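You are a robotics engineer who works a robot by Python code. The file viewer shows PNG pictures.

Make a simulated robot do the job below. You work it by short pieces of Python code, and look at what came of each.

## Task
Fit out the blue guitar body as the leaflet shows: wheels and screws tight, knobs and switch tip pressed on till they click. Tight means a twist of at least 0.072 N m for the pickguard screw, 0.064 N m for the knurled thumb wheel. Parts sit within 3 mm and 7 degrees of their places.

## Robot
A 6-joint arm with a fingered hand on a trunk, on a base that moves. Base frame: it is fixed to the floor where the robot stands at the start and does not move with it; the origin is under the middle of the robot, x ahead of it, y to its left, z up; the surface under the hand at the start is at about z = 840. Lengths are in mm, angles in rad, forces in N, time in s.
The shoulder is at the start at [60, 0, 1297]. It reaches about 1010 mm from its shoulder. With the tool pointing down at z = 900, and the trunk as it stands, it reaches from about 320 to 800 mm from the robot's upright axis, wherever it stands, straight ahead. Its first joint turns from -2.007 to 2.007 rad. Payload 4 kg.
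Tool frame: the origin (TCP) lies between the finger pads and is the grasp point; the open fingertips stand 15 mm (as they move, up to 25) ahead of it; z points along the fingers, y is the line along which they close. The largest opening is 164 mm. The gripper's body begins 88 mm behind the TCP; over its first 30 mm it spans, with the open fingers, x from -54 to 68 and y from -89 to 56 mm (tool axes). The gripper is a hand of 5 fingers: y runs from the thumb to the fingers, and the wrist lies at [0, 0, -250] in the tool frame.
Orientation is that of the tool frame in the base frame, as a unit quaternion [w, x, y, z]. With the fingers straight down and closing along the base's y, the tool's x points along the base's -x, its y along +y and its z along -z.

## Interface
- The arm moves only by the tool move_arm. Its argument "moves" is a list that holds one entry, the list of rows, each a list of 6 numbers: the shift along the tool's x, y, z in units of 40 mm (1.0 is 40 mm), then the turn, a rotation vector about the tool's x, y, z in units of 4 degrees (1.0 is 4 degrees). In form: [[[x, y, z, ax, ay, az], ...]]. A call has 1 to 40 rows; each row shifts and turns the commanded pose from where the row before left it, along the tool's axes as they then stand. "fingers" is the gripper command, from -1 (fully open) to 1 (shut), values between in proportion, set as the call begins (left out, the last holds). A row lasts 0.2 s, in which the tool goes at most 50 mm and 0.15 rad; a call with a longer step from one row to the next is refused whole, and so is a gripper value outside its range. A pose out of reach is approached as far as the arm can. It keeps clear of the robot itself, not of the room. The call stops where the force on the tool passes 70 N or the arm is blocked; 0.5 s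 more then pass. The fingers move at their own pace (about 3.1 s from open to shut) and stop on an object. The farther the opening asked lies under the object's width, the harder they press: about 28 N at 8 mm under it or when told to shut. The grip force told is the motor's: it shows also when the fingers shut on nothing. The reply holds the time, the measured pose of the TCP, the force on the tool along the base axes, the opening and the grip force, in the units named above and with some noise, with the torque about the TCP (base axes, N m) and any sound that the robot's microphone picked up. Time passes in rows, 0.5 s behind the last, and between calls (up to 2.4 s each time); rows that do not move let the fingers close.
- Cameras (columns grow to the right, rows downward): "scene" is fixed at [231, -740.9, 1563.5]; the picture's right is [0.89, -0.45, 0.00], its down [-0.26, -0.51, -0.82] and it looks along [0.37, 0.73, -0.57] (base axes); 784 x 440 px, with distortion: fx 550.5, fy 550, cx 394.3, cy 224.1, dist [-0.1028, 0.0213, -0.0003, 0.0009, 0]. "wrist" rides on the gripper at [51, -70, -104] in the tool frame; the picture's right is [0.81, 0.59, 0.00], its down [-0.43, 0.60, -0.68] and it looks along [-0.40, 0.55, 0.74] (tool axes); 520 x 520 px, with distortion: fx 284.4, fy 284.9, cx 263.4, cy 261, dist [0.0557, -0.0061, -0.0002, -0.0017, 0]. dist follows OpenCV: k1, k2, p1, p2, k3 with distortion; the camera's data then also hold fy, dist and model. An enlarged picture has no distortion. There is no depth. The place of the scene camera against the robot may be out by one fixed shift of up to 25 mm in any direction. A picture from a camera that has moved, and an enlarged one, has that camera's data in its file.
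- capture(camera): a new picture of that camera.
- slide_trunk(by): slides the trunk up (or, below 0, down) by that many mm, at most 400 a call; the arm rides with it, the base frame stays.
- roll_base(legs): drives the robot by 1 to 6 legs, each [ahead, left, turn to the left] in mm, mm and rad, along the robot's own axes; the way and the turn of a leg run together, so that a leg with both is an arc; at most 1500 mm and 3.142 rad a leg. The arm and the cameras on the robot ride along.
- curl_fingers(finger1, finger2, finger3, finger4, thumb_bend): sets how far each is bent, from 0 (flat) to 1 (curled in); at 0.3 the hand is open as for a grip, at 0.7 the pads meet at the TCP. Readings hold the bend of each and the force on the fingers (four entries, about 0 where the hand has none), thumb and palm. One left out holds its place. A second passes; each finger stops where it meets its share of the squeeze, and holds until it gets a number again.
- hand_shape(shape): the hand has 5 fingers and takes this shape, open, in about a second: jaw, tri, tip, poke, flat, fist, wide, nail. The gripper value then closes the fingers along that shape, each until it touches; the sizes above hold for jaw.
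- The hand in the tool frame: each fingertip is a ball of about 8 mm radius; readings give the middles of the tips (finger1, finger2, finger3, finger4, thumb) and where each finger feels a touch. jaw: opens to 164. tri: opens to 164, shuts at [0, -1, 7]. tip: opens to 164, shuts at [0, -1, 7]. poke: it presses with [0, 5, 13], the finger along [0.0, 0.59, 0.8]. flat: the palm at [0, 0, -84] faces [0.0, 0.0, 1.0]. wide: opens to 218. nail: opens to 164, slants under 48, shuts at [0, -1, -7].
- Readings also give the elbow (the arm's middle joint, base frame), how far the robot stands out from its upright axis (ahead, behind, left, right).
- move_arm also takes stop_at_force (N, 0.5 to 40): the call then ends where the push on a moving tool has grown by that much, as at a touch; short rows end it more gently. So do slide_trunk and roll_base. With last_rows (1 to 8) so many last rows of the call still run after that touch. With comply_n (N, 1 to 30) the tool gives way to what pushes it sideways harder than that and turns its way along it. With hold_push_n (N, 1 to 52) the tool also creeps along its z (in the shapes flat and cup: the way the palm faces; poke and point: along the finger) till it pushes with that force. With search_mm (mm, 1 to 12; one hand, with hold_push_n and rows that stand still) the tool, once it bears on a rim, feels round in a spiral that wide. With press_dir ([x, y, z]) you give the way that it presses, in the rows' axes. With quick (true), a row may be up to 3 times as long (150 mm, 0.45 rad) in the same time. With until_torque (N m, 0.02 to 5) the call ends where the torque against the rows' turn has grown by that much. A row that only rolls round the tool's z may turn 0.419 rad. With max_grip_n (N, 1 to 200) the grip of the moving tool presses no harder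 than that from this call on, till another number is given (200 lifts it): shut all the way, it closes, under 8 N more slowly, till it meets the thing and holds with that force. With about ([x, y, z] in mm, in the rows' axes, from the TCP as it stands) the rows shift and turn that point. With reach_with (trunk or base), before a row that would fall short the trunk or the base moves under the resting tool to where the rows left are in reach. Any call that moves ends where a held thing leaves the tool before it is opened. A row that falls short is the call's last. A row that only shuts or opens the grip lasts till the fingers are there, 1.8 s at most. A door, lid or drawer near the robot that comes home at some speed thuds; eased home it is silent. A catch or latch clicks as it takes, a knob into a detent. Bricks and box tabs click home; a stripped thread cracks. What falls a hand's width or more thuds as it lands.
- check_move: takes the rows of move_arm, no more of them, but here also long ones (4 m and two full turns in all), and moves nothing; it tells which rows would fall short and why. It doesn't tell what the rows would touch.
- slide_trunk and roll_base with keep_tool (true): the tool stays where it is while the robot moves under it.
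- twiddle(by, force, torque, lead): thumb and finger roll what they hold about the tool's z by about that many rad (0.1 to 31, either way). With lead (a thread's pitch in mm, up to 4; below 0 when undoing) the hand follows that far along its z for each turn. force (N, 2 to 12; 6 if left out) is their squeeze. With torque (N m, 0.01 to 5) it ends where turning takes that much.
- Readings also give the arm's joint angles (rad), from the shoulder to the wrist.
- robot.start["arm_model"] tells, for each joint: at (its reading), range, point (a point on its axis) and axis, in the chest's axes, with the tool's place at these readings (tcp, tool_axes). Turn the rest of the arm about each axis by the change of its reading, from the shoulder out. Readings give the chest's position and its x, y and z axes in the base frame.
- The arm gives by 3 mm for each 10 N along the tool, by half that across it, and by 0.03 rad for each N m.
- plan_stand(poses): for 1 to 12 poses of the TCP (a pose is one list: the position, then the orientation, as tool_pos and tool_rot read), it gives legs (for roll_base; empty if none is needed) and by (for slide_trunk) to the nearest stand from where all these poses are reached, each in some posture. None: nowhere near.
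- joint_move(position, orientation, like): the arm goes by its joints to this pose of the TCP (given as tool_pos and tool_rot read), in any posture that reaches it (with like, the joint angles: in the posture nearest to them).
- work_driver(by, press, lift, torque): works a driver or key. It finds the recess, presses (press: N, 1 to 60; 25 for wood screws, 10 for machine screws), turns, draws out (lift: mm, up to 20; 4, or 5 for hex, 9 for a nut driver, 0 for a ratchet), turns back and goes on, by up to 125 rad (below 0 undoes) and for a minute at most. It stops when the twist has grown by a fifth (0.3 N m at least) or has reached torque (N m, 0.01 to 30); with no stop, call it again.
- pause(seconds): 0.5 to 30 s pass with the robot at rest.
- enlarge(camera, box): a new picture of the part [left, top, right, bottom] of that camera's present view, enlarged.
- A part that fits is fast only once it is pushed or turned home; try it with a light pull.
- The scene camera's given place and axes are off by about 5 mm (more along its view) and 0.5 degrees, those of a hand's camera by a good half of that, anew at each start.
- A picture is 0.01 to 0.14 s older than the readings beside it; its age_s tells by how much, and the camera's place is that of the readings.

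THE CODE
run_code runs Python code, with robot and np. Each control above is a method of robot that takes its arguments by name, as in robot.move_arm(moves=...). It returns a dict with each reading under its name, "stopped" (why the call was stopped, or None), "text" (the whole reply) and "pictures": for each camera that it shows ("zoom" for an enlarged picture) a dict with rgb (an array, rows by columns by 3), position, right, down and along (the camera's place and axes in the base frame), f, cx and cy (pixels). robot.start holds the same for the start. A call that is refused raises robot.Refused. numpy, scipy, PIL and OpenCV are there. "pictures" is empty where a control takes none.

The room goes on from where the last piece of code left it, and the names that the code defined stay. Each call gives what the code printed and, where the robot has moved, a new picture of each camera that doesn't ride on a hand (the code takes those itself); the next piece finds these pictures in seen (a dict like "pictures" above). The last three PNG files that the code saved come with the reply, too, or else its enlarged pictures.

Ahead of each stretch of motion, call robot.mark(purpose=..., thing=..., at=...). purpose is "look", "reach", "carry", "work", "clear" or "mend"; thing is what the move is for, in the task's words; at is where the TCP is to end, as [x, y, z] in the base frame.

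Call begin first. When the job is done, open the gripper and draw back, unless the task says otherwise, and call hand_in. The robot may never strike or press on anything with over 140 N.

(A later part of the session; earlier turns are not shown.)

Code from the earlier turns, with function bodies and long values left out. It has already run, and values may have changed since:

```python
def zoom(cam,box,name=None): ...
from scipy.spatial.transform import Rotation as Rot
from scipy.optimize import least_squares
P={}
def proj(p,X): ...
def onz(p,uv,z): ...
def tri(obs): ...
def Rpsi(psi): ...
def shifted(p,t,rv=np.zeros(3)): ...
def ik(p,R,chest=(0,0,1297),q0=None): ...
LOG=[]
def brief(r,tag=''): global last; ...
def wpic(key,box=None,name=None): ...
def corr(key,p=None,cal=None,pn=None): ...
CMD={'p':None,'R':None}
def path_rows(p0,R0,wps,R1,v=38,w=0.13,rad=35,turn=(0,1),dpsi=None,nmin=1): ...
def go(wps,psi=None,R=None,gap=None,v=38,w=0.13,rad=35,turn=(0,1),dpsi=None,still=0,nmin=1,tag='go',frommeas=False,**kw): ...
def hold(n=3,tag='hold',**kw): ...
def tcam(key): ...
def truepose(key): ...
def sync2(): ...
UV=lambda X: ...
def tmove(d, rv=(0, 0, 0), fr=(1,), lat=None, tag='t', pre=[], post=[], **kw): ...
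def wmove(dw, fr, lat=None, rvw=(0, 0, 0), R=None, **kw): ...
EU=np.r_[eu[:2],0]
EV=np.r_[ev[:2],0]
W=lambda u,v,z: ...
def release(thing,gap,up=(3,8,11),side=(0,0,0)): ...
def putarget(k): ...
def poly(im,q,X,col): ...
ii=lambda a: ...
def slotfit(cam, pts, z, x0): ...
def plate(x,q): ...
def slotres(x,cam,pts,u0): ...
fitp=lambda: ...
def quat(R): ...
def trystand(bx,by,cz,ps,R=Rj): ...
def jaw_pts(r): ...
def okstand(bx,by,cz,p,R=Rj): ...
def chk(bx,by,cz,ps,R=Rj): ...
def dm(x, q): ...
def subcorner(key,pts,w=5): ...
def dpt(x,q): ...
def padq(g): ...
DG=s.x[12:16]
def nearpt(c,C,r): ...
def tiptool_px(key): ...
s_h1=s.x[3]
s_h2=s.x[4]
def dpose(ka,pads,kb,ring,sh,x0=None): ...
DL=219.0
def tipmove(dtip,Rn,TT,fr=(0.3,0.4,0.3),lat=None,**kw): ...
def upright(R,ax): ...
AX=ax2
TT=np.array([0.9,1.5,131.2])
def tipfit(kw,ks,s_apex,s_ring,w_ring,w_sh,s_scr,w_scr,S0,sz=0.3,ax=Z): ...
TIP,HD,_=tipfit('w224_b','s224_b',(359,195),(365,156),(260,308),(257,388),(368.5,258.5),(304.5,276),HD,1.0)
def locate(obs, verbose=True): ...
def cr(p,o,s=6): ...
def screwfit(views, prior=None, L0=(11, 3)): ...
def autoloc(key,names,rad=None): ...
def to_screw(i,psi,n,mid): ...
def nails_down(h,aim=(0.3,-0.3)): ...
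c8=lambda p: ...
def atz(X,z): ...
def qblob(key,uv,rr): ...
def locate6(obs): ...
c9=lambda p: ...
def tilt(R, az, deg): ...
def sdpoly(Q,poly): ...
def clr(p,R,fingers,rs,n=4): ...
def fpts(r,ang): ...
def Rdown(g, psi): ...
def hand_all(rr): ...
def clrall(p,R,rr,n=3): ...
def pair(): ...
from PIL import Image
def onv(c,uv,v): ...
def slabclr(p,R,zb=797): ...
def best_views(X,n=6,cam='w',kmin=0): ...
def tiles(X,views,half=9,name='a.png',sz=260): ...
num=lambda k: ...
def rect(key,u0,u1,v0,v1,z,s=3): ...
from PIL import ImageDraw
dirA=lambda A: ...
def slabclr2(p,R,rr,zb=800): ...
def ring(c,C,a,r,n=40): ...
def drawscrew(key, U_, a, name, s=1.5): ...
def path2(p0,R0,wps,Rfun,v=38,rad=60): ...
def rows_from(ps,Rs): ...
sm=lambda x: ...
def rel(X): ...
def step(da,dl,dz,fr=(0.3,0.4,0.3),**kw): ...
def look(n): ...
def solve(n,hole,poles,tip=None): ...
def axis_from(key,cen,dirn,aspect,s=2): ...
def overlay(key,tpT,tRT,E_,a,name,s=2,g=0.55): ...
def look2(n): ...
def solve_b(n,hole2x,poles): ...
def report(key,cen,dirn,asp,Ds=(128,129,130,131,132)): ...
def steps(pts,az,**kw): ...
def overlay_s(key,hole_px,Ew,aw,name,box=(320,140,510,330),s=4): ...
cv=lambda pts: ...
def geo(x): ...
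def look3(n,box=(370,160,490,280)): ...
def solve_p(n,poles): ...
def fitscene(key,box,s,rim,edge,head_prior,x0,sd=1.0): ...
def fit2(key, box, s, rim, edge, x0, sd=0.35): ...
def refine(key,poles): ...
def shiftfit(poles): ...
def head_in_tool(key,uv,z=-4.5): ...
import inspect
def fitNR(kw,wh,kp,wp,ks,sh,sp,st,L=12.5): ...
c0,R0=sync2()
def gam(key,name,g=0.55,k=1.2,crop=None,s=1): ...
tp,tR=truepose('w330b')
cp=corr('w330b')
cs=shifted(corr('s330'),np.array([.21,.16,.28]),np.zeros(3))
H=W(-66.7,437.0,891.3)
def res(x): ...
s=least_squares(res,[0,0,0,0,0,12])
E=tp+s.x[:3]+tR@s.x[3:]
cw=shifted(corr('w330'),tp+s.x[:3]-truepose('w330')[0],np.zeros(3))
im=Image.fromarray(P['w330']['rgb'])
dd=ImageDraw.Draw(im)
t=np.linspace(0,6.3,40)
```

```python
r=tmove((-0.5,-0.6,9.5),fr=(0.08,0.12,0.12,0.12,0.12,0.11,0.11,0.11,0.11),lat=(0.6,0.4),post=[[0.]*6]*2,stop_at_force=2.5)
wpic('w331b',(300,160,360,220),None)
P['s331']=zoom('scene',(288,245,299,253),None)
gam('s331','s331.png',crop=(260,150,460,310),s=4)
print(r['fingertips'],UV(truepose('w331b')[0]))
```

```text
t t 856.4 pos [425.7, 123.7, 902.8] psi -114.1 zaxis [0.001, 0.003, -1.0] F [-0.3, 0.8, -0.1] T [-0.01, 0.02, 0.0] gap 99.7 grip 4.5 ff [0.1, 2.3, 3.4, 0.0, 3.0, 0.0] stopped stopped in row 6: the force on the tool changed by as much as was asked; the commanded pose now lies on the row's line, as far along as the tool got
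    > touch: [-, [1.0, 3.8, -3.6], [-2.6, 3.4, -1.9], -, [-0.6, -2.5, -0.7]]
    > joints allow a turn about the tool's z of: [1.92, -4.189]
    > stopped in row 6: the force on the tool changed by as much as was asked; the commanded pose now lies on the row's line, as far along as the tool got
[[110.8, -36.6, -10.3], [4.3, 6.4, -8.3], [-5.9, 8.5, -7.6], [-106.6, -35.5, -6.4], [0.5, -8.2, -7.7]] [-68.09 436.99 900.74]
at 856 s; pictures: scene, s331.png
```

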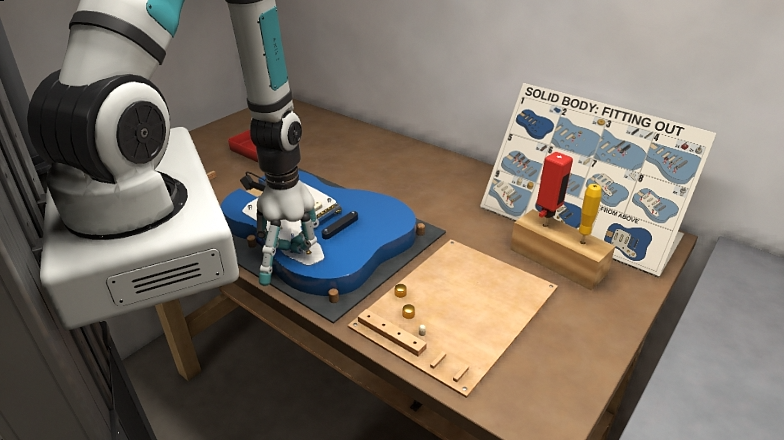

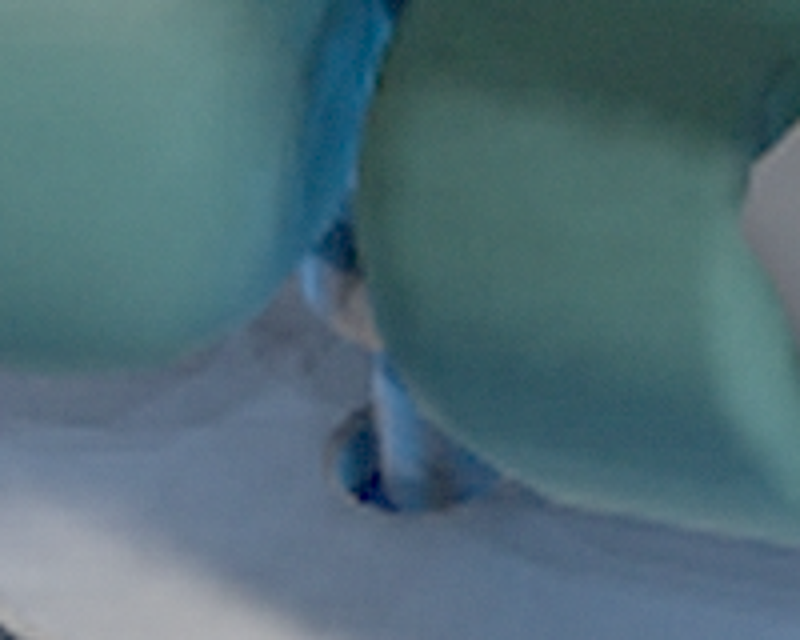

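```python
wpic('w331b',(300,160,360,220),'w331b.png')
gam('s331','s331.png',crop=(160,100,760,440),s=1.5)
tp,tR=truepose('w331b');print(UV(tp),proj(corr('w331b'),W(-41.5,465.39,907.7)))
```

```text
[-68.09 436.99 900.74] [278.43 447.5 ]
at 856 s; pictures: w331b.png, s331.png
```

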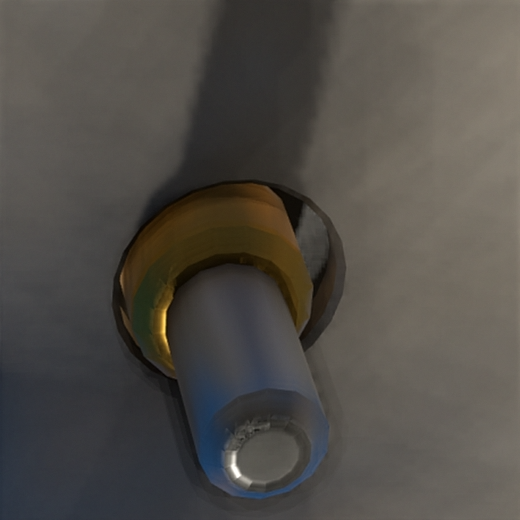

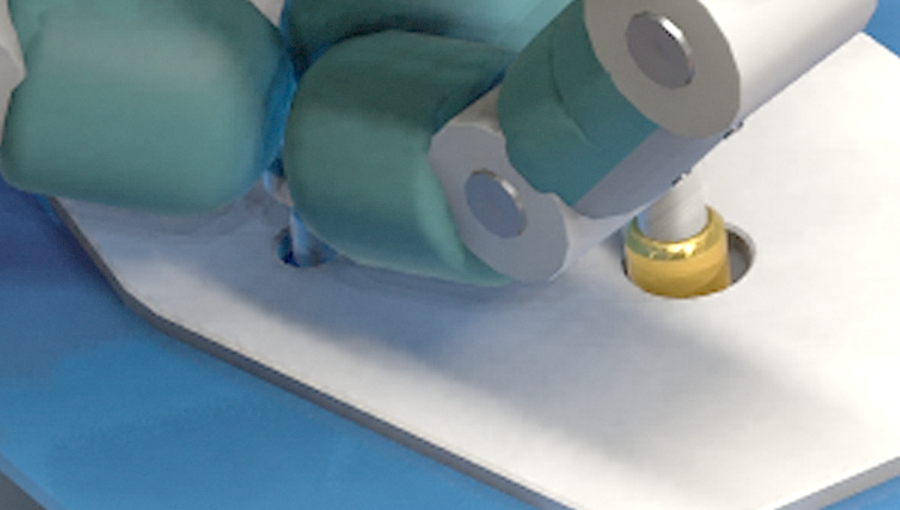

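```python
cp=corr('w331b');cs=shifted(corr('s331'),np.array([.21,.16,.28]),np.zeros(3))
H=W(-66.7,437.0,891.3)
def res(x):
    s=x[:3];e=x[3:6]
    return np.r_[(proj(shifted(cp,s,np.zeros(3)),W(-41.5,465.39,907.7))-(268,456))/3,(proj(cs,tp+s+tR@np.r_[e[:2],10])[0]-(260+462/4))/1.5,s/1.2,(e-[0.6,0.4,12])/np.array([.6,.6,.6])]
s=least_squares(res,[0,0,0,0,0,12]);E=tp+s.x[:3]+tR@s.x[3:]
print(s.x,UV(tp+s.x[:3]),'end',UV(E),'need',UV(H-E),H-E,'tool',tR.T@(H-E))
print(UV(np.array(P['s331']['right'])),UV(np.array(P['s331']['along'])))
```

```text
[ 0.32  0.44 -0.35  0.61  0.51 12.  ] [-67.83 437.47 900.39] end [-67.81 438.25 888.39] need [ 1.11 -1.25  2.91] [-1.61  0.47  2.91] tool [-0.23 -1.66 -2.91]
[-0.79  0.62  0.  ] [ 0.51  0.65 -0.57]
at 856 s; pictures: none, as the robot has not moved
```

```python
r=wmove((-1.6,0.55,0.3),fr=(0.5,0.5),post=[[0.]*6]*2)
wpic('w332b',(300,160,360,220),'w332b.png')
P['s332']=zoom('scene',(288,245,299,253),None)
gam('s332','s332.png',crop=(260,150,460,310),s=4)
print(r['fingertips'],UV(truepose('w332b')[0]))
```

```text
w t 857.3 pos [424.4, 124.0, 902.3] psi -114.1 zaxis [0.0, 0.0, -1.0] F [0.2, 0.4, 0.7] T [-0.01, -0.01, -0.02] gap 99.7 grip 3.1 ff [0.0, 0.0, 3.7, 0.0, 2.6, 0.0] stopped None
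    > mean force: [0.23, -0.13, 0.15]
    > touch: [-, -, [-2.8, 4.5, -2.4], -, [0.2, -2.7, -1.9]]
    > joints allow a turn about the tool's z of: [1.92, -4.189]
[[110.8, -36.6, -10.3], [4.3, 6.4, -8.3], [-5.2, 8.0, -7.0], [-110.6, -36.2, -9.8], [0.5, -8.2, -7.7]] [-66.89 435.78 900.7 ]
at 857 s; pictures: scene, w332b.png, s332.png
```

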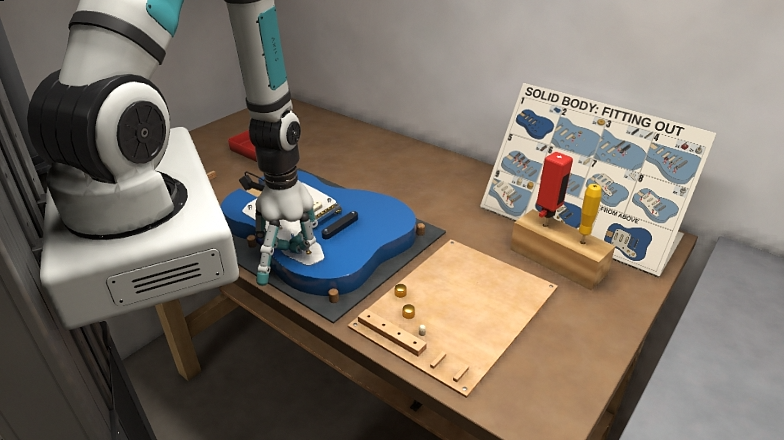

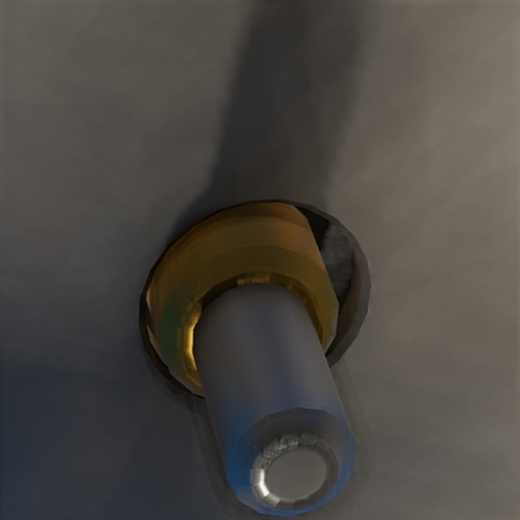

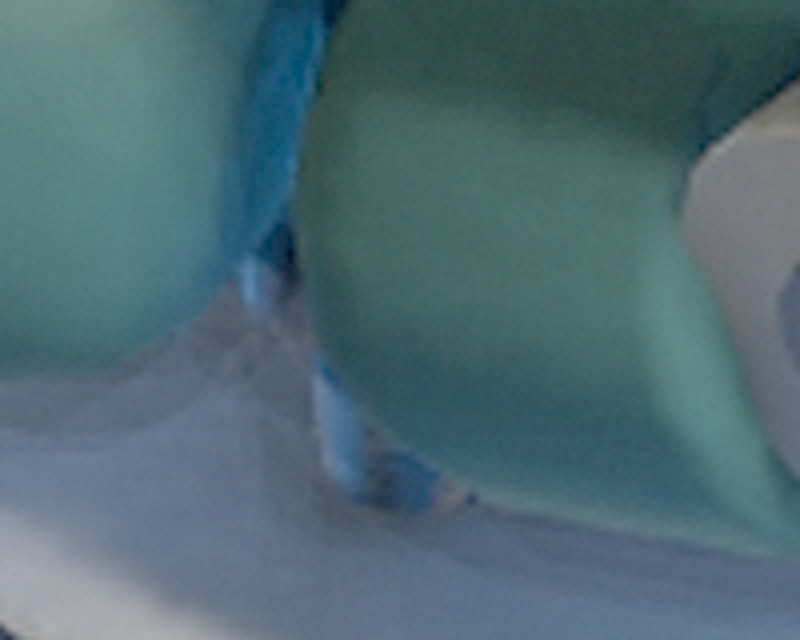

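```python
r=wmove((0.1,0,-4.6),fr=(0.2,0.2,0.2,0.2,0.2),post=[[0.]*6]*2,stop_at_force=2.5)
wpic('w333b',(300,170,360,230),'w333b.png')
P['s333']=zoom('scene',(288,245,299,253),None)
gam('s333','s333.png',crop=(260,150,460,310),s=4)
print(r['fingertips'],UV(truepose('w333b')[0]))
```

```text
w t 858.6 pos [423.3, 124.1, 900.6] psi -114.1 zaxis [-0.001, 0.002, -1.0] F [0.0, 0.1, 0.3] T [-0.02, 0.02, -0.01] gap 99.6 grip 0.1 ff [0.1, 0.0, 0.0, 0.0, 0.1, 0.1] stopped stopped in row 5: the held thing left the tool; the commanded pose is now the measured one
    > joints allow a turn about the tool's z of: [1.92, -4.189]
    > stopped in row 5: the held thing left the tool; the commanded pose is now the measured one
[[110.8, -36.6, -10.3], [5.0, 4.3, -9.3], [-6.2, 6.4, -8.2], [-110.6, -36.2, -9.8], [-0.3, -7.2, -9.4]] [-66.29 436.02 898.56]
at 859 s; pictures: scene, w333b.png, s333.png
```

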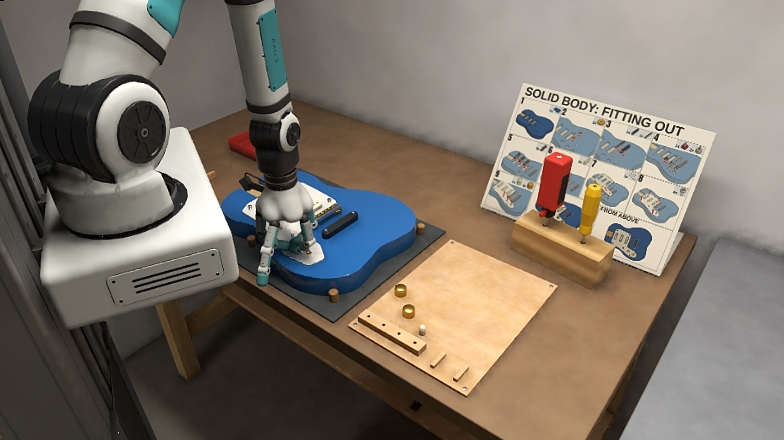

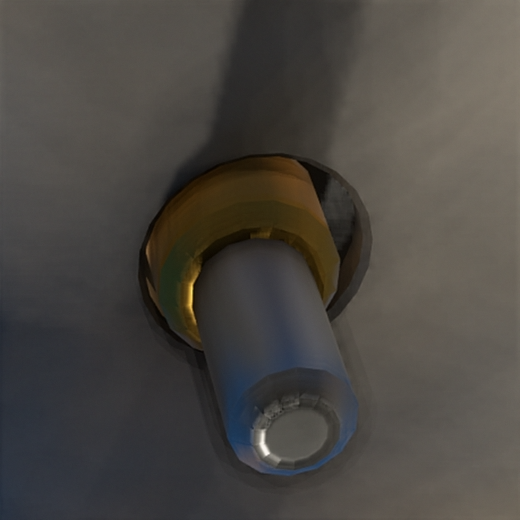

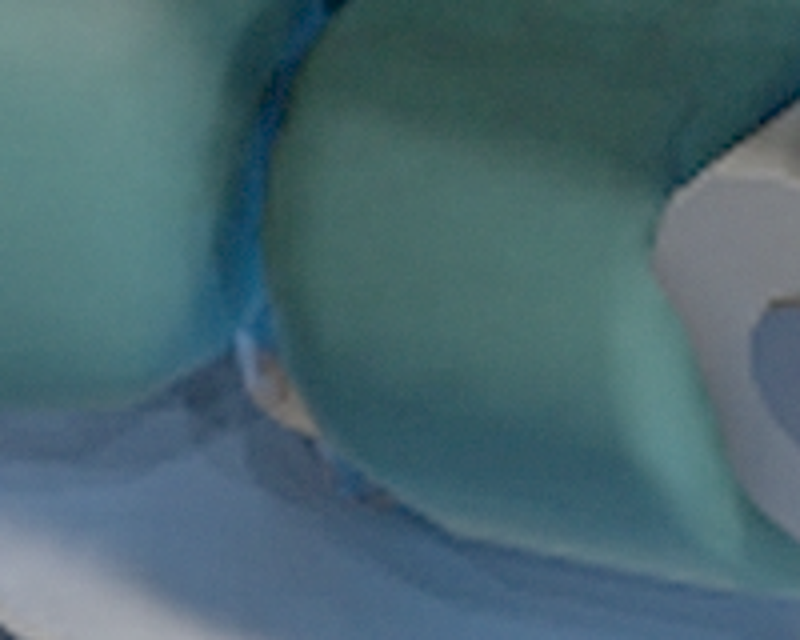

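```python
r=release('pickguard screw',14,up=(3,8,14,20))
wpic('w334',(240,150,300,210),'w334.png')
P['s334']=zoom('scene',(288,245,299,253),'s334.png')
print(proj(corr('w334'),W(-66.7,437,899)),proj(corr('s334'),W(-66.7,437,899)))
```

```text
open t 860.5 pos [424.7, 123.8, 945.7] psi -114.0 zaxis [0.001, 0.003, -1.0] F [0.0, 0.5, 0.6] T [0.0, 0.01, -0.02] gap 13.7 grip 0.0 ff [0.0, 0.0, 0.1, 0.1, 0.1, 0.0] stopped None
    > joints allow a turn about the tool's z of: [1.92, -4.189]
[186.4  413.35] [356.2  213.95]
at 861 s; pictures: scene, w334.png, s334.png
```

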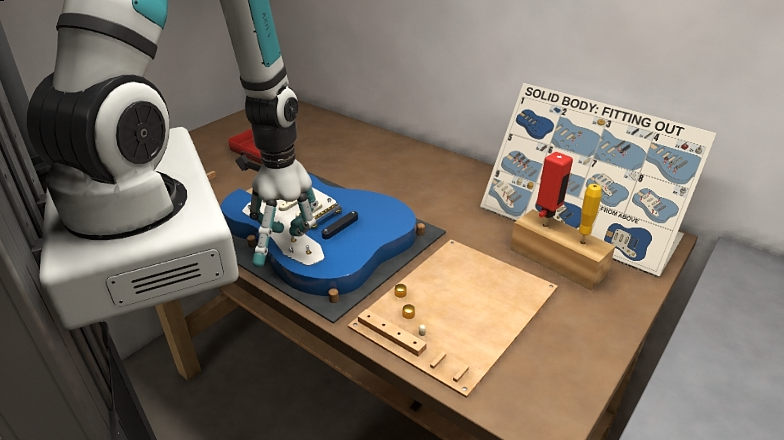

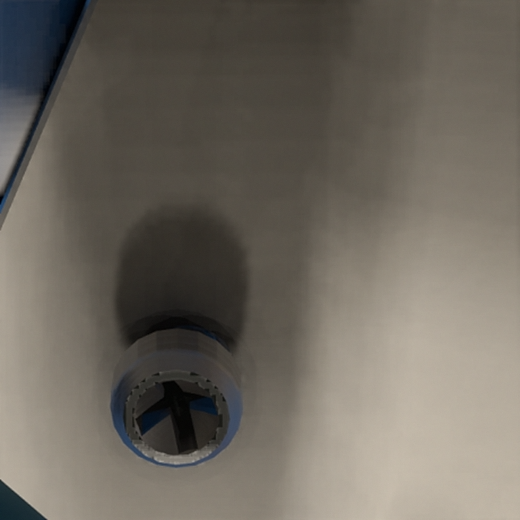

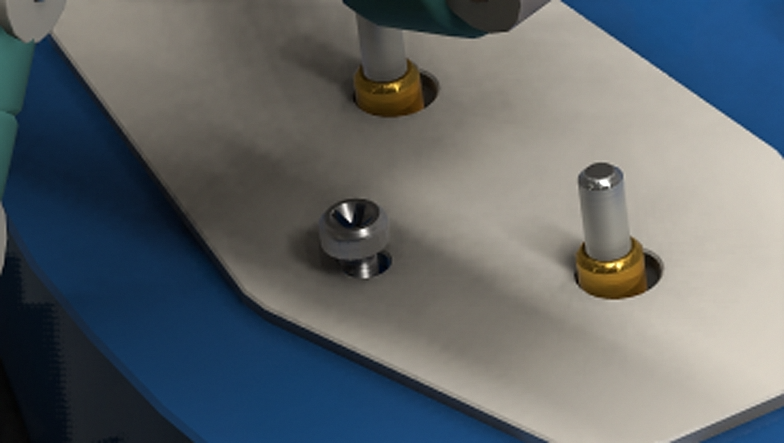

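```python
X,rr=tri([(corr('w334'),(177,415)),(corr('s334'),(353,212))]);print('NR head',UV(X),rr)
P['s335']=zoom('scene',(505,140,625,240),'s335.png')
for i,(tag,r_) in enumerate(LOG):
    if r_['tool_pos'][2]>960 and UV(np.array(r_['tool_pos'],float))[1]>700 and r_['t']>400:
        print(i,tag,r_['t'],r_['tool_pos'],np.round(UV(np.array(r_['tool_pos'],float)),1),r_['finger_gap'],r_['finger forces'],r_['joint angles'],r_['stopped'])
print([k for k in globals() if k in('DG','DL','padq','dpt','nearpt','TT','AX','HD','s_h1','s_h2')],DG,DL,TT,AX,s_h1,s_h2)
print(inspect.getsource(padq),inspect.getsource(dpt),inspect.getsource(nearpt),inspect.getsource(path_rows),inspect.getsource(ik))
```

```text
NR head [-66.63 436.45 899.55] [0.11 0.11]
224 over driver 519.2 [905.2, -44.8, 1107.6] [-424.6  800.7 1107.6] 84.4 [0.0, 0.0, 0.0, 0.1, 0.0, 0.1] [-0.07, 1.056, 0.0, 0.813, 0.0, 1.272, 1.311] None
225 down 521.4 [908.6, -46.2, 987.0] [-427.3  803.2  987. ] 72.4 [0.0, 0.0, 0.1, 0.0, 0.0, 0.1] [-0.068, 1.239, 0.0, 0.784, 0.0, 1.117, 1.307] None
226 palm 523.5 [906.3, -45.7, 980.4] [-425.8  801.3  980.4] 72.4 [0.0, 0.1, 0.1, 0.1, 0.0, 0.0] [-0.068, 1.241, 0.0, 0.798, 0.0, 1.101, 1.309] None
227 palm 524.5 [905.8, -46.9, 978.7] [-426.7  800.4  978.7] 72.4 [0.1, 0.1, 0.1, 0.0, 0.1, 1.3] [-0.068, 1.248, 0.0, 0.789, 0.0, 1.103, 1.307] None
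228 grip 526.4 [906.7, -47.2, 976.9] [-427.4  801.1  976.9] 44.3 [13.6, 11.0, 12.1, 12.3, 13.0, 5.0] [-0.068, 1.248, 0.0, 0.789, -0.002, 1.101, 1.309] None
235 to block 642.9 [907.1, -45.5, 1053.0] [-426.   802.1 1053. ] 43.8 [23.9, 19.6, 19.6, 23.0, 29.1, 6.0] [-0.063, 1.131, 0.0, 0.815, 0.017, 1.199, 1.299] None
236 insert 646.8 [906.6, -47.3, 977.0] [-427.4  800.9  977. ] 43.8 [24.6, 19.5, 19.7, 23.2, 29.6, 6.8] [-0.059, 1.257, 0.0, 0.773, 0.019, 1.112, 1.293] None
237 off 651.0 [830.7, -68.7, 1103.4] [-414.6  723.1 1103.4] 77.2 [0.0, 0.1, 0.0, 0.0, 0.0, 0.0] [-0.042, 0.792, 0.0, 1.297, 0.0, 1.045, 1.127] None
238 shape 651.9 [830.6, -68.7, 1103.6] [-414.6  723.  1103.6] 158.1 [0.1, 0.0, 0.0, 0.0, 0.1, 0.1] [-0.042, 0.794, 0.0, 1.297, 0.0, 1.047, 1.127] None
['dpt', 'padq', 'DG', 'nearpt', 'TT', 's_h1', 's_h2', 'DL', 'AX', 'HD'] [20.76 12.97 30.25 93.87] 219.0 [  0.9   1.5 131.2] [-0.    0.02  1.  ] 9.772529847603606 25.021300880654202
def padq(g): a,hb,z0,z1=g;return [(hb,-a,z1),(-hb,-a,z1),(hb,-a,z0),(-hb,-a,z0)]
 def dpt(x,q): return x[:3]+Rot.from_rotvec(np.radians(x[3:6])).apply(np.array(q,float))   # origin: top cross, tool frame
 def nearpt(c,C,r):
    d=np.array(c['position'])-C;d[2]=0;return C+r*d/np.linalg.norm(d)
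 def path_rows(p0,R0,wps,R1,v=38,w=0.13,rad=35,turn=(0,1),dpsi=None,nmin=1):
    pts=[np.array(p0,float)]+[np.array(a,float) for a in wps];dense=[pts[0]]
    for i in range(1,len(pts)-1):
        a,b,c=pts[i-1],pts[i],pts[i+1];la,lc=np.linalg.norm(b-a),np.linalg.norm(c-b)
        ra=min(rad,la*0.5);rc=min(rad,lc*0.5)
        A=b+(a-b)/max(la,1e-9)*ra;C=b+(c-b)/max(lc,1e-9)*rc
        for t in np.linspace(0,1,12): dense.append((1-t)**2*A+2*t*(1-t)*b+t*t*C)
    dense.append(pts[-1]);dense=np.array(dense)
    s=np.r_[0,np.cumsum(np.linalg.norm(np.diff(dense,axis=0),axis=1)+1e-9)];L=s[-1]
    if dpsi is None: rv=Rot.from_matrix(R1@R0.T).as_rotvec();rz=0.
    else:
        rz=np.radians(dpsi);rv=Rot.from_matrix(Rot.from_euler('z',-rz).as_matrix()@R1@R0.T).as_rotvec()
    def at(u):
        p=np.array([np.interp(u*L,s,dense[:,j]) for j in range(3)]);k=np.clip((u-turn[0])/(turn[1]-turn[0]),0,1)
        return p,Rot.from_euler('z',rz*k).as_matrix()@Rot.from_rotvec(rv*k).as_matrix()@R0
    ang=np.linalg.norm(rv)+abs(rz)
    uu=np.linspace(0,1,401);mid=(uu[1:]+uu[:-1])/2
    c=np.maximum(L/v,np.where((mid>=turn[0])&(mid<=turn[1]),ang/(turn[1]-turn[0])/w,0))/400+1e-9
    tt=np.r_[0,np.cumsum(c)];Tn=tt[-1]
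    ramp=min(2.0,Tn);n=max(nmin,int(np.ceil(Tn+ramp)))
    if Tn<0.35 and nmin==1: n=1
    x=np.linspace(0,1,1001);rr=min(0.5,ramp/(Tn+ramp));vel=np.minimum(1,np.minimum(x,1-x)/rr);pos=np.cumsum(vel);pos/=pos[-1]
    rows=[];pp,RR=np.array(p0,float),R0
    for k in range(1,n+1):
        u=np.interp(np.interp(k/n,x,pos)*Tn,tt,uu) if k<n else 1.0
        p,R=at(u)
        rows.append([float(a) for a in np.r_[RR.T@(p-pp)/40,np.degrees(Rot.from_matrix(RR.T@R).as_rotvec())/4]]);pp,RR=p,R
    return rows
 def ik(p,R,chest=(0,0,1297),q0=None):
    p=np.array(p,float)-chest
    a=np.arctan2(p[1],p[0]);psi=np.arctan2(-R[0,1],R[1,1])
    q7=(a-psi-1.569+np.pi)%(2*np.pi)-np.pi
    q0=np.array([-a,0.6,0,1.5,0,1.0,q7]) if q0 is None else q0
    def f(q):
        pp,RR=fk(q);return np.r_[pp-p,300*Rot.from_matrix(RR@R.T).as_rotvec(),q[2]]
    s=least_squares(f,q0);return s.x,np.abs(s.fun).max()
at 861 s; pictures: s335.png
```

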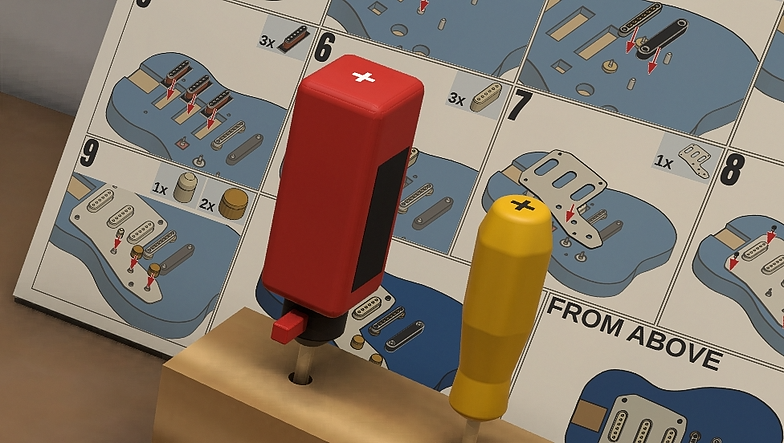

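```python
for i in range(222,239):
    tag,r_=LOG[i]
    std=('t:','tool_pos','tool_rot','wrist_force','wrist_torque','finger_gap','finger_force','shape','bend','finger forces','fingertips','joint angles','elbow','trunk travel','robot x','stands out','chest','joints allow')
    print(i,tag,r_['t'],np.round(UV(np.array(r_['tool_pos'],float)),1),r_['joint angles'],r_['chest position'] if 'chest position' in r_ else '',[l for l in r_['text'].split('\n') if not l.startswith(std)])
cs=corr('s335');print(UV(onz(cs,(363,76),1064.6)),proj(cs,W(-424.4,800.7,1064.6)),proj(cs,HD))
P['s335b']=zoom('scene',(605,165,700,275),'s335b.png')
```

```text
222 base 512.5 [  -6.8  554.9 1019.2] [-0.808, 0.478, 0.0, 2.131, -0.094, 0.438, -1.112] [121.6, -95.9, 1302.2] []
223 shape 513.4 [  -5.8  554.5 1020.3] [-0.81, 0.478, 0.0, 2.131, -0.096, 0.438, -1.112] [121.3, -95.4, 1302.2] []
224 over driver 519.2 [-424.6  800.7 1107.6] [-0.07, 1.056, 0.0, 0.813, 0.0, 1.272, 1.311] [122.1, -96.6, 1302.0] []
225 down 521.4 [-427.3  803.2  987. ] [-0.068, 1.239, 0.0, 0.784, 0.0, 1.117, 1.307] [122.2, -96.5, 1302.0] []
226 palm 523.5 [-425.8  801.3  980.4] [-0.068, 1.241, 0.0, 0.798, 0.0, 1.101, 1.309] [122.2, -96.5, 1302.0] []
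227 palm 524.5 [-426.7  800.4  978.7] [-0.068, 1.248, 0.0, 0.789, 0.0, 1.103, 1.307] [122.2, -96.5, 1302.1] []
228 grip 526.4 [-427.4  801.1  976.9] [-0.068, 1.248, 0.0, 0.789, -0.002, 1.101, 1.309] [122.4, -96.6, 1302.0] ['mean force: [0.41, -0.2, 1.24]', 'touch: [[22.0, -7.6, 5.0], [17.8, 19.7, 6.3], [-17.2, 21.7, 6.1], [-20.1, -7.5, 4.9], [0.4, -22.2, 5.1]]']
229 to screw 530.7 [-382.3  417.1 1016.9] [0.201, 0.363, 0.0, 2.346, 0.0, 0.433, 1.04] [121.4, -97.0, 1302.5] ['touch: [[21.9, -8.2, 4.0], [17.4, 20.3, 5.8], [-16.2, 20.0, 5.3], [-19.6, -8.0, 5.3], [-0.2, -21.6, 5.0]]']
230 hover 532.3 [-383.9  418.9 1001. ] [0.201, 0.415, 0.0, 2.334, 0.0, 0.393, 1.04] [121.5, -97.0, 1302.5] ['touch: [[22.2, -7.6, 5.1], [16.9, 20.5, 6.3], [-17.0, 20.9, 6.5], [-19.5, -8.1, 5.0], [-0.2, -22.3, 4.2]]']
231 pick 633.7 [-385.2  423.8 1031. ] [0.208, 0.342, 0.0, 2.316, 0.042, 0.504, 2.15] [121.4, -97.0, 1302.5] ['mean force: [0.25, 0.19, -3.33]', 'touch: [[22.0, -5.9, 5.5], [9.7, 20.0, 4.5], [-10.1, 19.9, 4.0], [-19.6, -5.5, 5.1], [-0.5, -21.3, 5.7]]', 'turned: 0.0', 'stopped: nothing hangs on the bit']
232 hover 635.0 [-383.2  418.3 1003.9] [0.209, 0.396, 0.0, 2.351, 0.044, 0.379, 2.145] [121.6, -97.0, 1302.5] ['touch: [[22.5, -5.8, 5.1], [10.5, 19.6, 4.3], [-10.0, 19.9, 3.7], [-20.8, -6.1, 5.3], [0.0, -22.5, 5.1]]']
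233 seat 637.8 [-381.   419.5  993.1] [0.204, 0.431, 0.0, 2.346, 0.045, 0.351, 2.147] [121.5, -97.0, 1302.5] ['touch: [[22.6, -6.0, 4.9], [9.2, 20.1, 4.4], [-9.9, 19.8, 3.9], [-19.7, -6.3, 4.6], [-0.3, -21.7, 5.0]]', "stopped in row 10: the force on the tool changed by as much as was asked; the commanded pose now lies on the row's line, as far along as the tool got"]
234 lift 639.1 [-382.9  418.9 1000.5] [0.208, 0.407, 0.0, 2.349, 0.044, 0.37, 2.147] [121.4, -97.0, 1302.5] ['touch: [[22.0, -6.0, 5.3], [10.5, 19.9, 3.9], [-9.8, 19.5, 4.0], [-19.7, -5.9, 5.0], [0.1, -22.6, 4.5]]']
235 to block 642.9 [-426.   802.1 1053. ] [-0.063, 1.131, 0.0, 0.815, 0.017, 1.199, 1.299] [124.0, -96.2, 1302.9] ['touch: [[21.6, -6.3, 5.2], [10.0, 18.3, 3.8], [-10.1, 19.5, 3.4], [-20.3, -6.4, 4.6], [0.1, -22.1, 4.9]]']
236 insert 646.8 [-427.4  800.9  977. ] [-0.059, 1.257, 0.0, 0.773, 0.019, 1.112, 1.293] [123.7, -96.2, 1303.0] ['touch: [[21.2, -6.3, 4.6], [10.8, 19.2, 4.2], [-9.2, 18.8, 4.2], [-20.2, -5.1, 5.1], [-0.4, -22.7, 4.5]]']
237 off 651.0 [-414.6  723.1 1103.4] [-0.042, 0.792, 0.0, 1.297, 0.0, 1.045, 1.127] [123.6, -96.5, 1302.7] []
238 shape 651.9 [-414.6  723.  1103.6] [-0.042, 0.794, 0.0, 1.297, 0.0, 1.047, 1.127] [123.5, -96.5, 1302.7] []
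[-427.48  806.34 1064.6 ] [350.58  78.77] [300.52 378.68]
at 861 s; pictures: s335b.png
```

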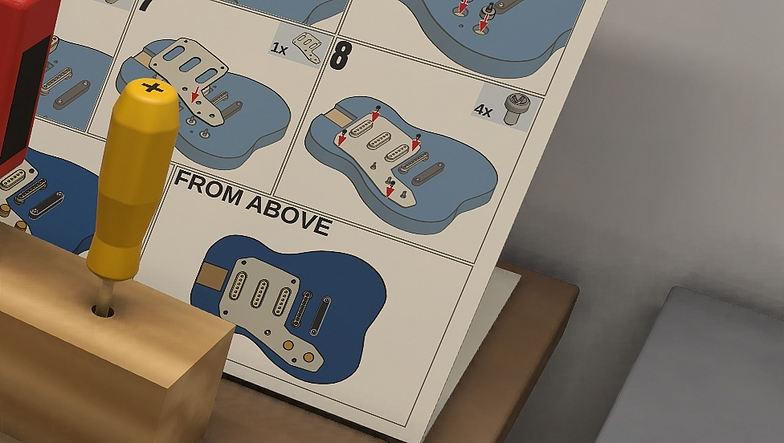

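```python
DT=W(-427.5,806.3,1064.6);axd=(HD-DT)/np.linalg.norm(HD-DT);print(UV(axd))
def align(R,a):
    k=np.cross(R[:,2],a);n=np.linalg.norm(k)
    return R if n<1e-9 else Rot.from_rotvec(k/n*np.arcsin(n)).as_matrix()@R
Rg=align(Rpsi(-161),axd);ph=DT-axd*44
robot.mark(purpose='reach',thing='red electric screwdriver',at=[float(a) for a in DT+axd*88])
brief(robot.hand_shape(shape='jaw'),'shape');CMD['p']=None
r=go([np.array([560,75,1040.]),np.array([770,5,1112.]),ph],R=Rg,gap=84,rad=90,still=2,tag='over driver',max_grip_n=200)
wpic('w336',None,'w336.png');P['s336']=zoom('scene',(505,100,625,240),'s336.png')
```

```text
[ 0.01 -0.03 -1.  ]
shape t 861.5 pos [423.5, 124.8, 944.6] psi -114.1 zaxis [-0.001, 0.002, -1.0] F [-0.1, 0.1, 0.3] T [0.02, 0.0, 0.01] gap 156.2 grip 0.0 ff [0.0, 0.1, 0.0, 0.1, 0.0, 0.0] stopped None
over driver t 866.2 pos [911.3, -46.3, 1108.6] psi -160.8 zaxis [-0.032, -0.001, -0.999] F [-0.4, -0.7, 0.5] T [0.02, -0.04, 0.0] gap 82.8 grip 0.0 ff [0.0, 0.0, 0.1, 0.0, 0.1, 0.1] stopped None
    > mean force: [-0.18, -0.13, 0.03]
    > joints allow a turn about the tool's z of: [1.571, -4.189]
    err [-1.46 -1.35  0.02]
at 866 s; pictures: scene, w336.png, s336.png
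```

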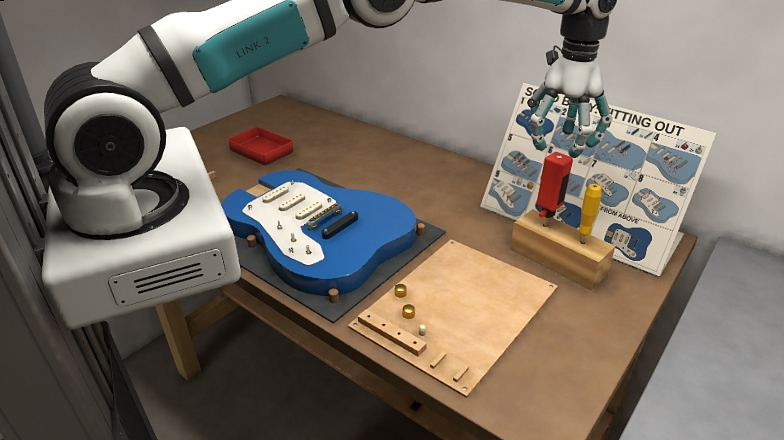

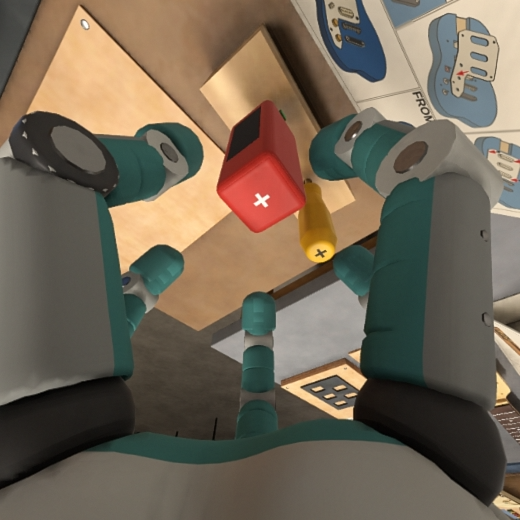

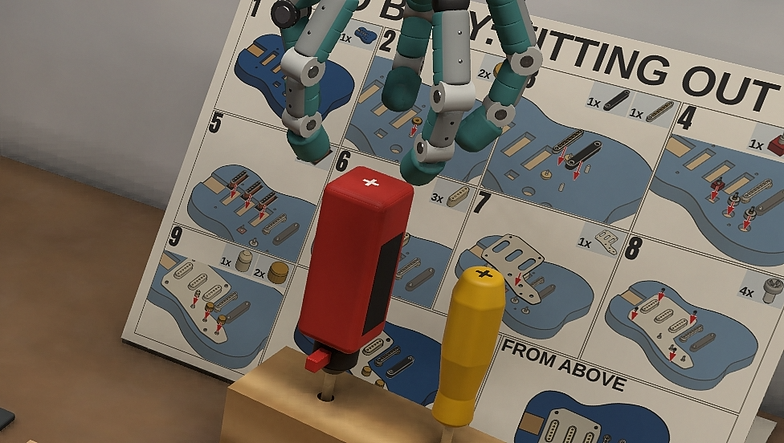

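```python
wpic('w336b',(200,90,330,240),'w336b.png')
P['s337']=zoom('scene',(235,175,365,275),'s337.png')
P['s337d']=zoom('scene',(535,145,585,175),None)
gam('s337d','s337d.png',g=0.9,k=1)
```

```text
at 866 s; pictures: w336b.png, s337.png, s337d.png
```

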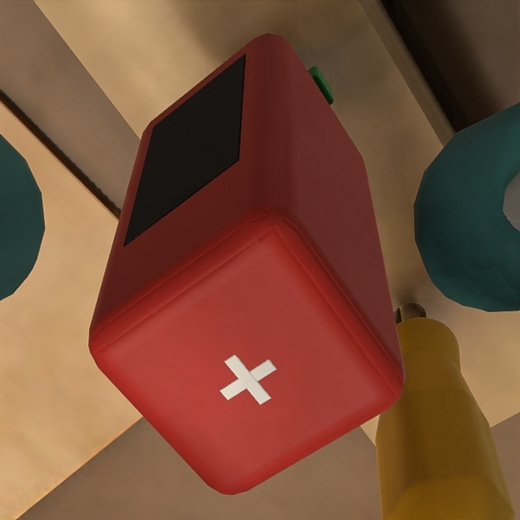

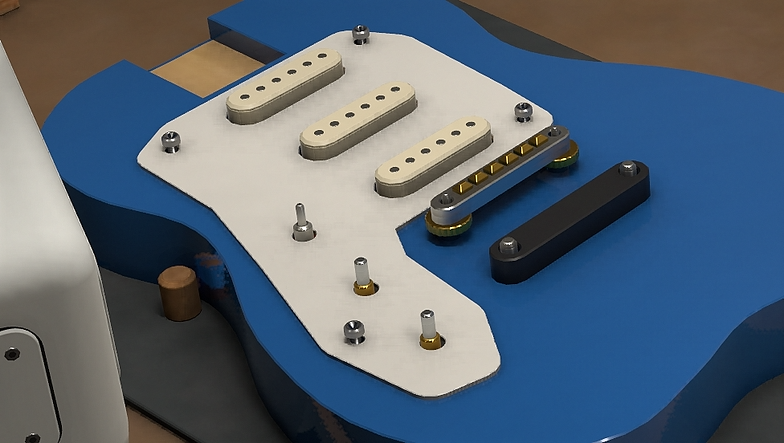

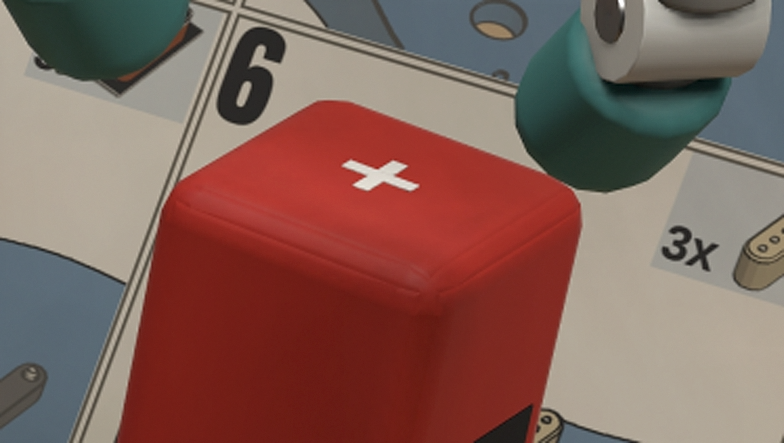

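```python
cw=corr('w336b');X,rr=tri([(cw,(248.5,379.5)),(corr('s337d'),(380,175))]);tp,tR=truepose('w336b')
print(UV(X),rr,'tool',tR.T@(X-tp),UV(tp))
for a,b in(((222.5,394),(273.5,365)),((230,357),(267,402))):
    A,B=onz(cw,a,X[2]),onz(cw,b,X[2]);d_=tR.T@(B-A);print(d_,np.degrees(np.arctan2(d_[1],d_[0])))
# dark panel corners
ta=tcam('w336b');Q=padq(DG)
obs=[(245,54),(153,127),(240,161),(124,246)]
for perm in ([0,1,2,3],[1,0,3,2]):
    def res(x): return np.r_[np.concatenate([proj(ta,dpt(x,Q[j]))-u for j,u in zip(perm,obs)]),proj(ta,x[:3])-(248.5,379.5)]
    s=least_squares(res,[0,0,44,0,0,0]);print(perm,s.x,np.abs(s.fun).max(),'tip',dpt(s.x,(0,0,DL)),'hole in tool',tR.T@(HD-tp))
```

```text
[-428.41  806.25 1064.52] [0.5 0.5] tool [ 1.2   1.19 43.84] [-427.54  806.37 1108.39]
[10.19  0.41 -0.29] 2.320297000698706
[ 0.   10.39 -0.08] 89.97928880979082
[0, 1, 2, 3] [ 1.7   1.18 42.92  0.27  0.24  0.3 ] 0.4009787432772782 tip [  2.62   0.16 261.91] hole in tool [  1.21   0.45 199.88]
[1, 0, 3, 2] [-25.82  31.33 132.22  -2.23 145.01 -42.28] 40.57137370856282 tip [ 77.58 -77.42 -27.28] hole in tool [  1.21   0.45 199.88]
at 866 s; pictures: none, as the robot has not moved
```

```python
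r=tmove((1.3,0.9,124),fr=(0.04,0.12,0.2,0.22,0.2,0.13,0.06,0.03),lat=(0.5,0.5),gap=72,tag='down')
r=tmove((0,0,10),fr=(0.25,0.2,0.15,0.1,0.1,0.1,0.1),stop_at_force=3,tag='palm')
wpic('w338',None,'w338.png');P['s338']=zoom('scene',(505,140,625,260),'s338.png')
print(UV(truepose('w338')[0]))
```

```text
down t 868.2 pos [910.2, -46.0, 985.0] psi -160.8 zaxis [-0.032, -0.001, -0.999] F [-0.1, -0.2, 0.7] T [0.02, 0.01, -0.02] gap 72.0 grip 0.0 ff [0.1, 0.0, 0.1, 0.0, 0.1, 0.1] stopped None
    > joints allow a turn about the tool's z of: [1.571, -4.189]
palm t 870.4 pos [910.9, -47.3, 977.8] psi -160.8 zaxis [-0.03, -0.001, -1.0] F [-0.4, -0.5, 1.6] T [0.0, -0.04, 0.03] gap 72.0 grip 0.1 ff [0.0, 0.0, 0.0, 0.0, 0.0, 1.9] stopped stopped in row 7: the force on the tool changed by as much as was asked; the commanded pose now lies on the row's line, as far along as the tool got
    > joints allow a turn about the tool's z of: [1.571, -4.189]
    > stopped in row 7: the force on the tool changed by as much as was asked; the commanded pose now lies on the row's line, as far along as the tool got
[-426.7   804.9   976.65]
at 871 s; pictures: scene, w338.png, s338.png
```

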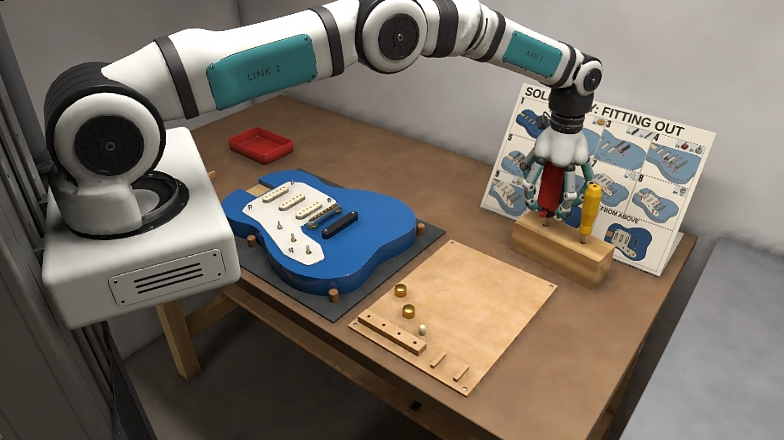

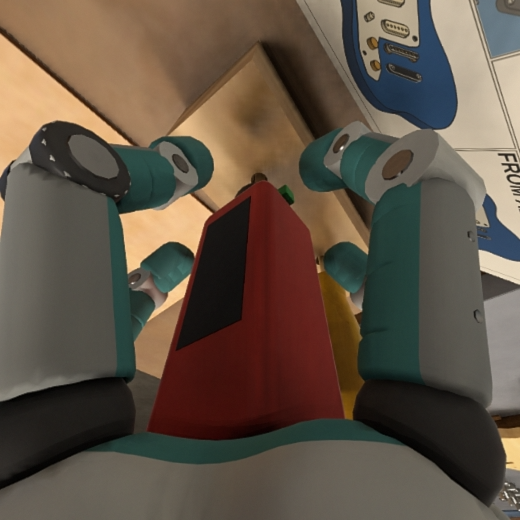

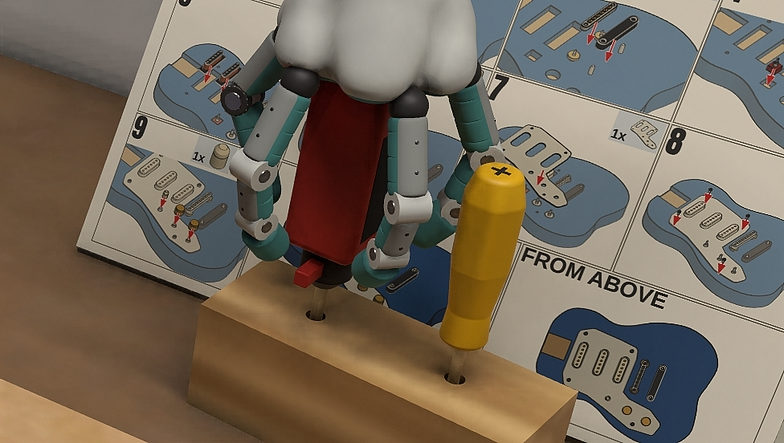

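```python
r=hold(8,'grip',fingers=1,max_grip_n=200)
wpic('w339',(150,150,370,370),'w339.png')
print(r['fingertips'])
```

```text
grip t 876.1 pos [910.3, -46.7, 977.6] psi -160.8 zaxis [-0.032, -0.003, -0.999] F [-1.5, 0.7, -0.3] T [0.0, 0.11, 0.01] gap 41.2 grip 28.3 ff [24.1, 21.2, 22.8, 23.3, 26.9, 8.2] stopped None
    > mean force: [-0.34, -0.07, 0.91]
    > touch: [[20.4, -6.7, 6.2], [16.2, 19.4, 5.7], [-16.4, 22.9, 4.7], [-22.0, -8.0, 6.4], [0.6, -21.7, 6.2]]
    > joints allow a turn about the tool's z of: [1.571, -4.189]
[[25.5, -8.6, 5.8], [16.1, 23.9, 5.7], [-18.8, 24.7, 5.6], [-26.5, -6.5, 6.5], [0.3, -24.7, 6.6]]
at 876 s; pictures: scene, w339.png
```

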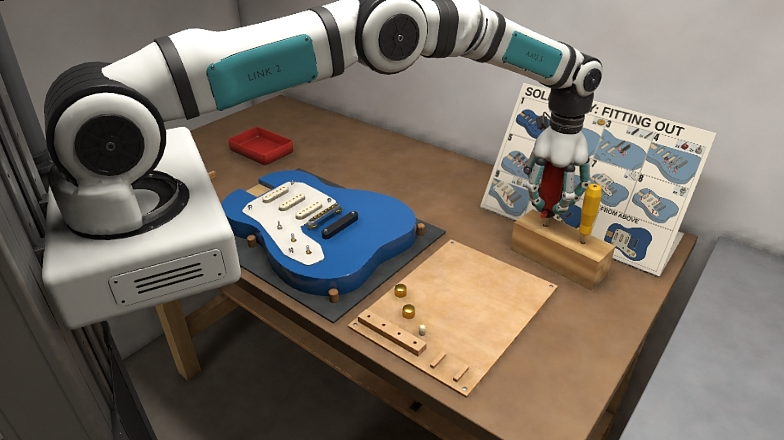

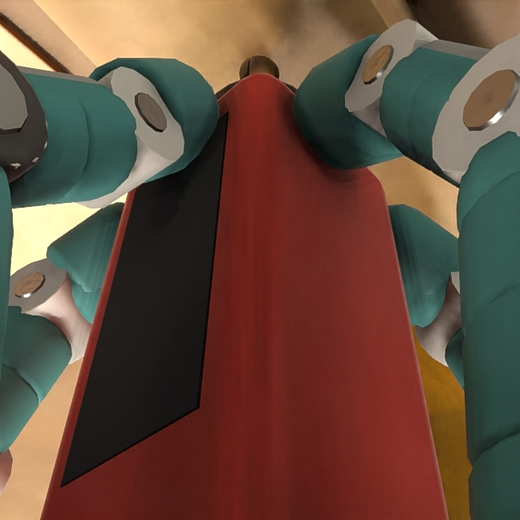

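```python
SC={'FR':W(2.9,615.4,899),'FL':W(125.9,618.3,899),'NL':W(121.7,487.7,899),'NR':W(-66.6,436.6,899.3)}
ta=tcam('w339');Q=padq(DG)
def res(x): return np.r_[np.concatenate([proj(ta,dpt(x,Q[j]))-u for j,u in zip([0,2,3],[(227,112),(199,407),(62,487)])]),(x[2]+88.5)/0.3]
s=least_squares(res,[0,0,-88,0,0,0]);print(s.x,np.abs(s.fun).max(),'tip',dpt(s.x,(0,0,DL)))
TT=dpt(s.x,(0,0,DL));AX=Rot.from_rotvec(np.radians(s.x[3:])).apply([0,0,1.])
c0,R0=sync2();Rn=Rpsi(-78)
tgt=SC['FR']+[0,0,16]-Rn@np.array([0,0,131.])
print(tgt,ik(tgt,Rn,chest=(122,-96,1302)))
for k in SC: print(k,ik(SC[k]+[0,0,135],Rn,chest=(122,-96,1302)))
```

```text
[ -0.27   1.55 -88.66   0.45   0.3   -6.99] 0.5410665864937888 tip [  0.76  -0.24 130.33]
[ 556.06  263.68 1046.  ] (array([-0.76,  0.58, -0.  ,  1.85,  0.  ,  0.71,  0.55]), np.float64(1.280708752326095e-13))
FR (array([-0.76,  0.6 ,  0.  ,  1.85,  0.  ,  0.69,  0.55]), np.float64(1.1368683772161603e-13))
FL (array([-0.97,  0.72,  0.  ,  1.64,  0.  ,  0.78,  0.76]), np.float64(2.5299274776137117e-14))
NL (array([-1.1 ,  0.49, -0.  ,  2.04,  0.  ,  0.6 ,  0.89]), np.float64(1.7053025658242404e-13))
NR (array([-0.74,  0.25, -0.  ,  2.46,  0.  ,  0.43,  0.53]), np.float64(1.613094752392203e-13))
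at 876 s; pictures: none, as the robot has not moved
```

```python
robot.mark(purpose='carry',thing='red electric screwdriver',at=[float(a) for a in tgt])
p1=c0-R0[:,2]*135
tgt=SC['FR']+[0,0,16]-Rn@np.array([0.5,0,131.])
r=go([p1,np.r_[(tgt+(p1-tgt)*0.15)[:2],1085],tgt],R=Rn,rad=35,turn=(0.22,0.92),v=34,still=2,tag='to FR')
wpic('w340',(240,118,284,162),'w340.png');P['s340']=zoom('scene',(300,170,340,200),'s340.png');wpic('w340f',None,'w340f.png')
```

```text
to FR t 880.6 pos [558.2, 262.4, 1047.2] psi -78.1 zaxis [-0.003, -0.003, -1.0] F [0.1, -0.7, -3.9] T [0.03, 0.0, 0.03] gap 41.2 grip 28.5 ff [27.5, 21.6, 21.1, 23.9, 28.5, 7.0] stopped None
    > mean force: [-0.21, 0.2, -3.24]
    > touch: [[20.5, -6.8, 5.9], [16.0, 18.7, 5.6], [-16.7, 22.1, 5.6], [-20.7, -8.0, 6.8], [1.0, -20.9, 4.9]]
    > joints allow a turn about the tool's z of: [2.443, -3.491]
    err [ 2.04 -0.79  1.2 ]
at 881 s; pictures: scene, w340.png, s340.png, w340f.png
```

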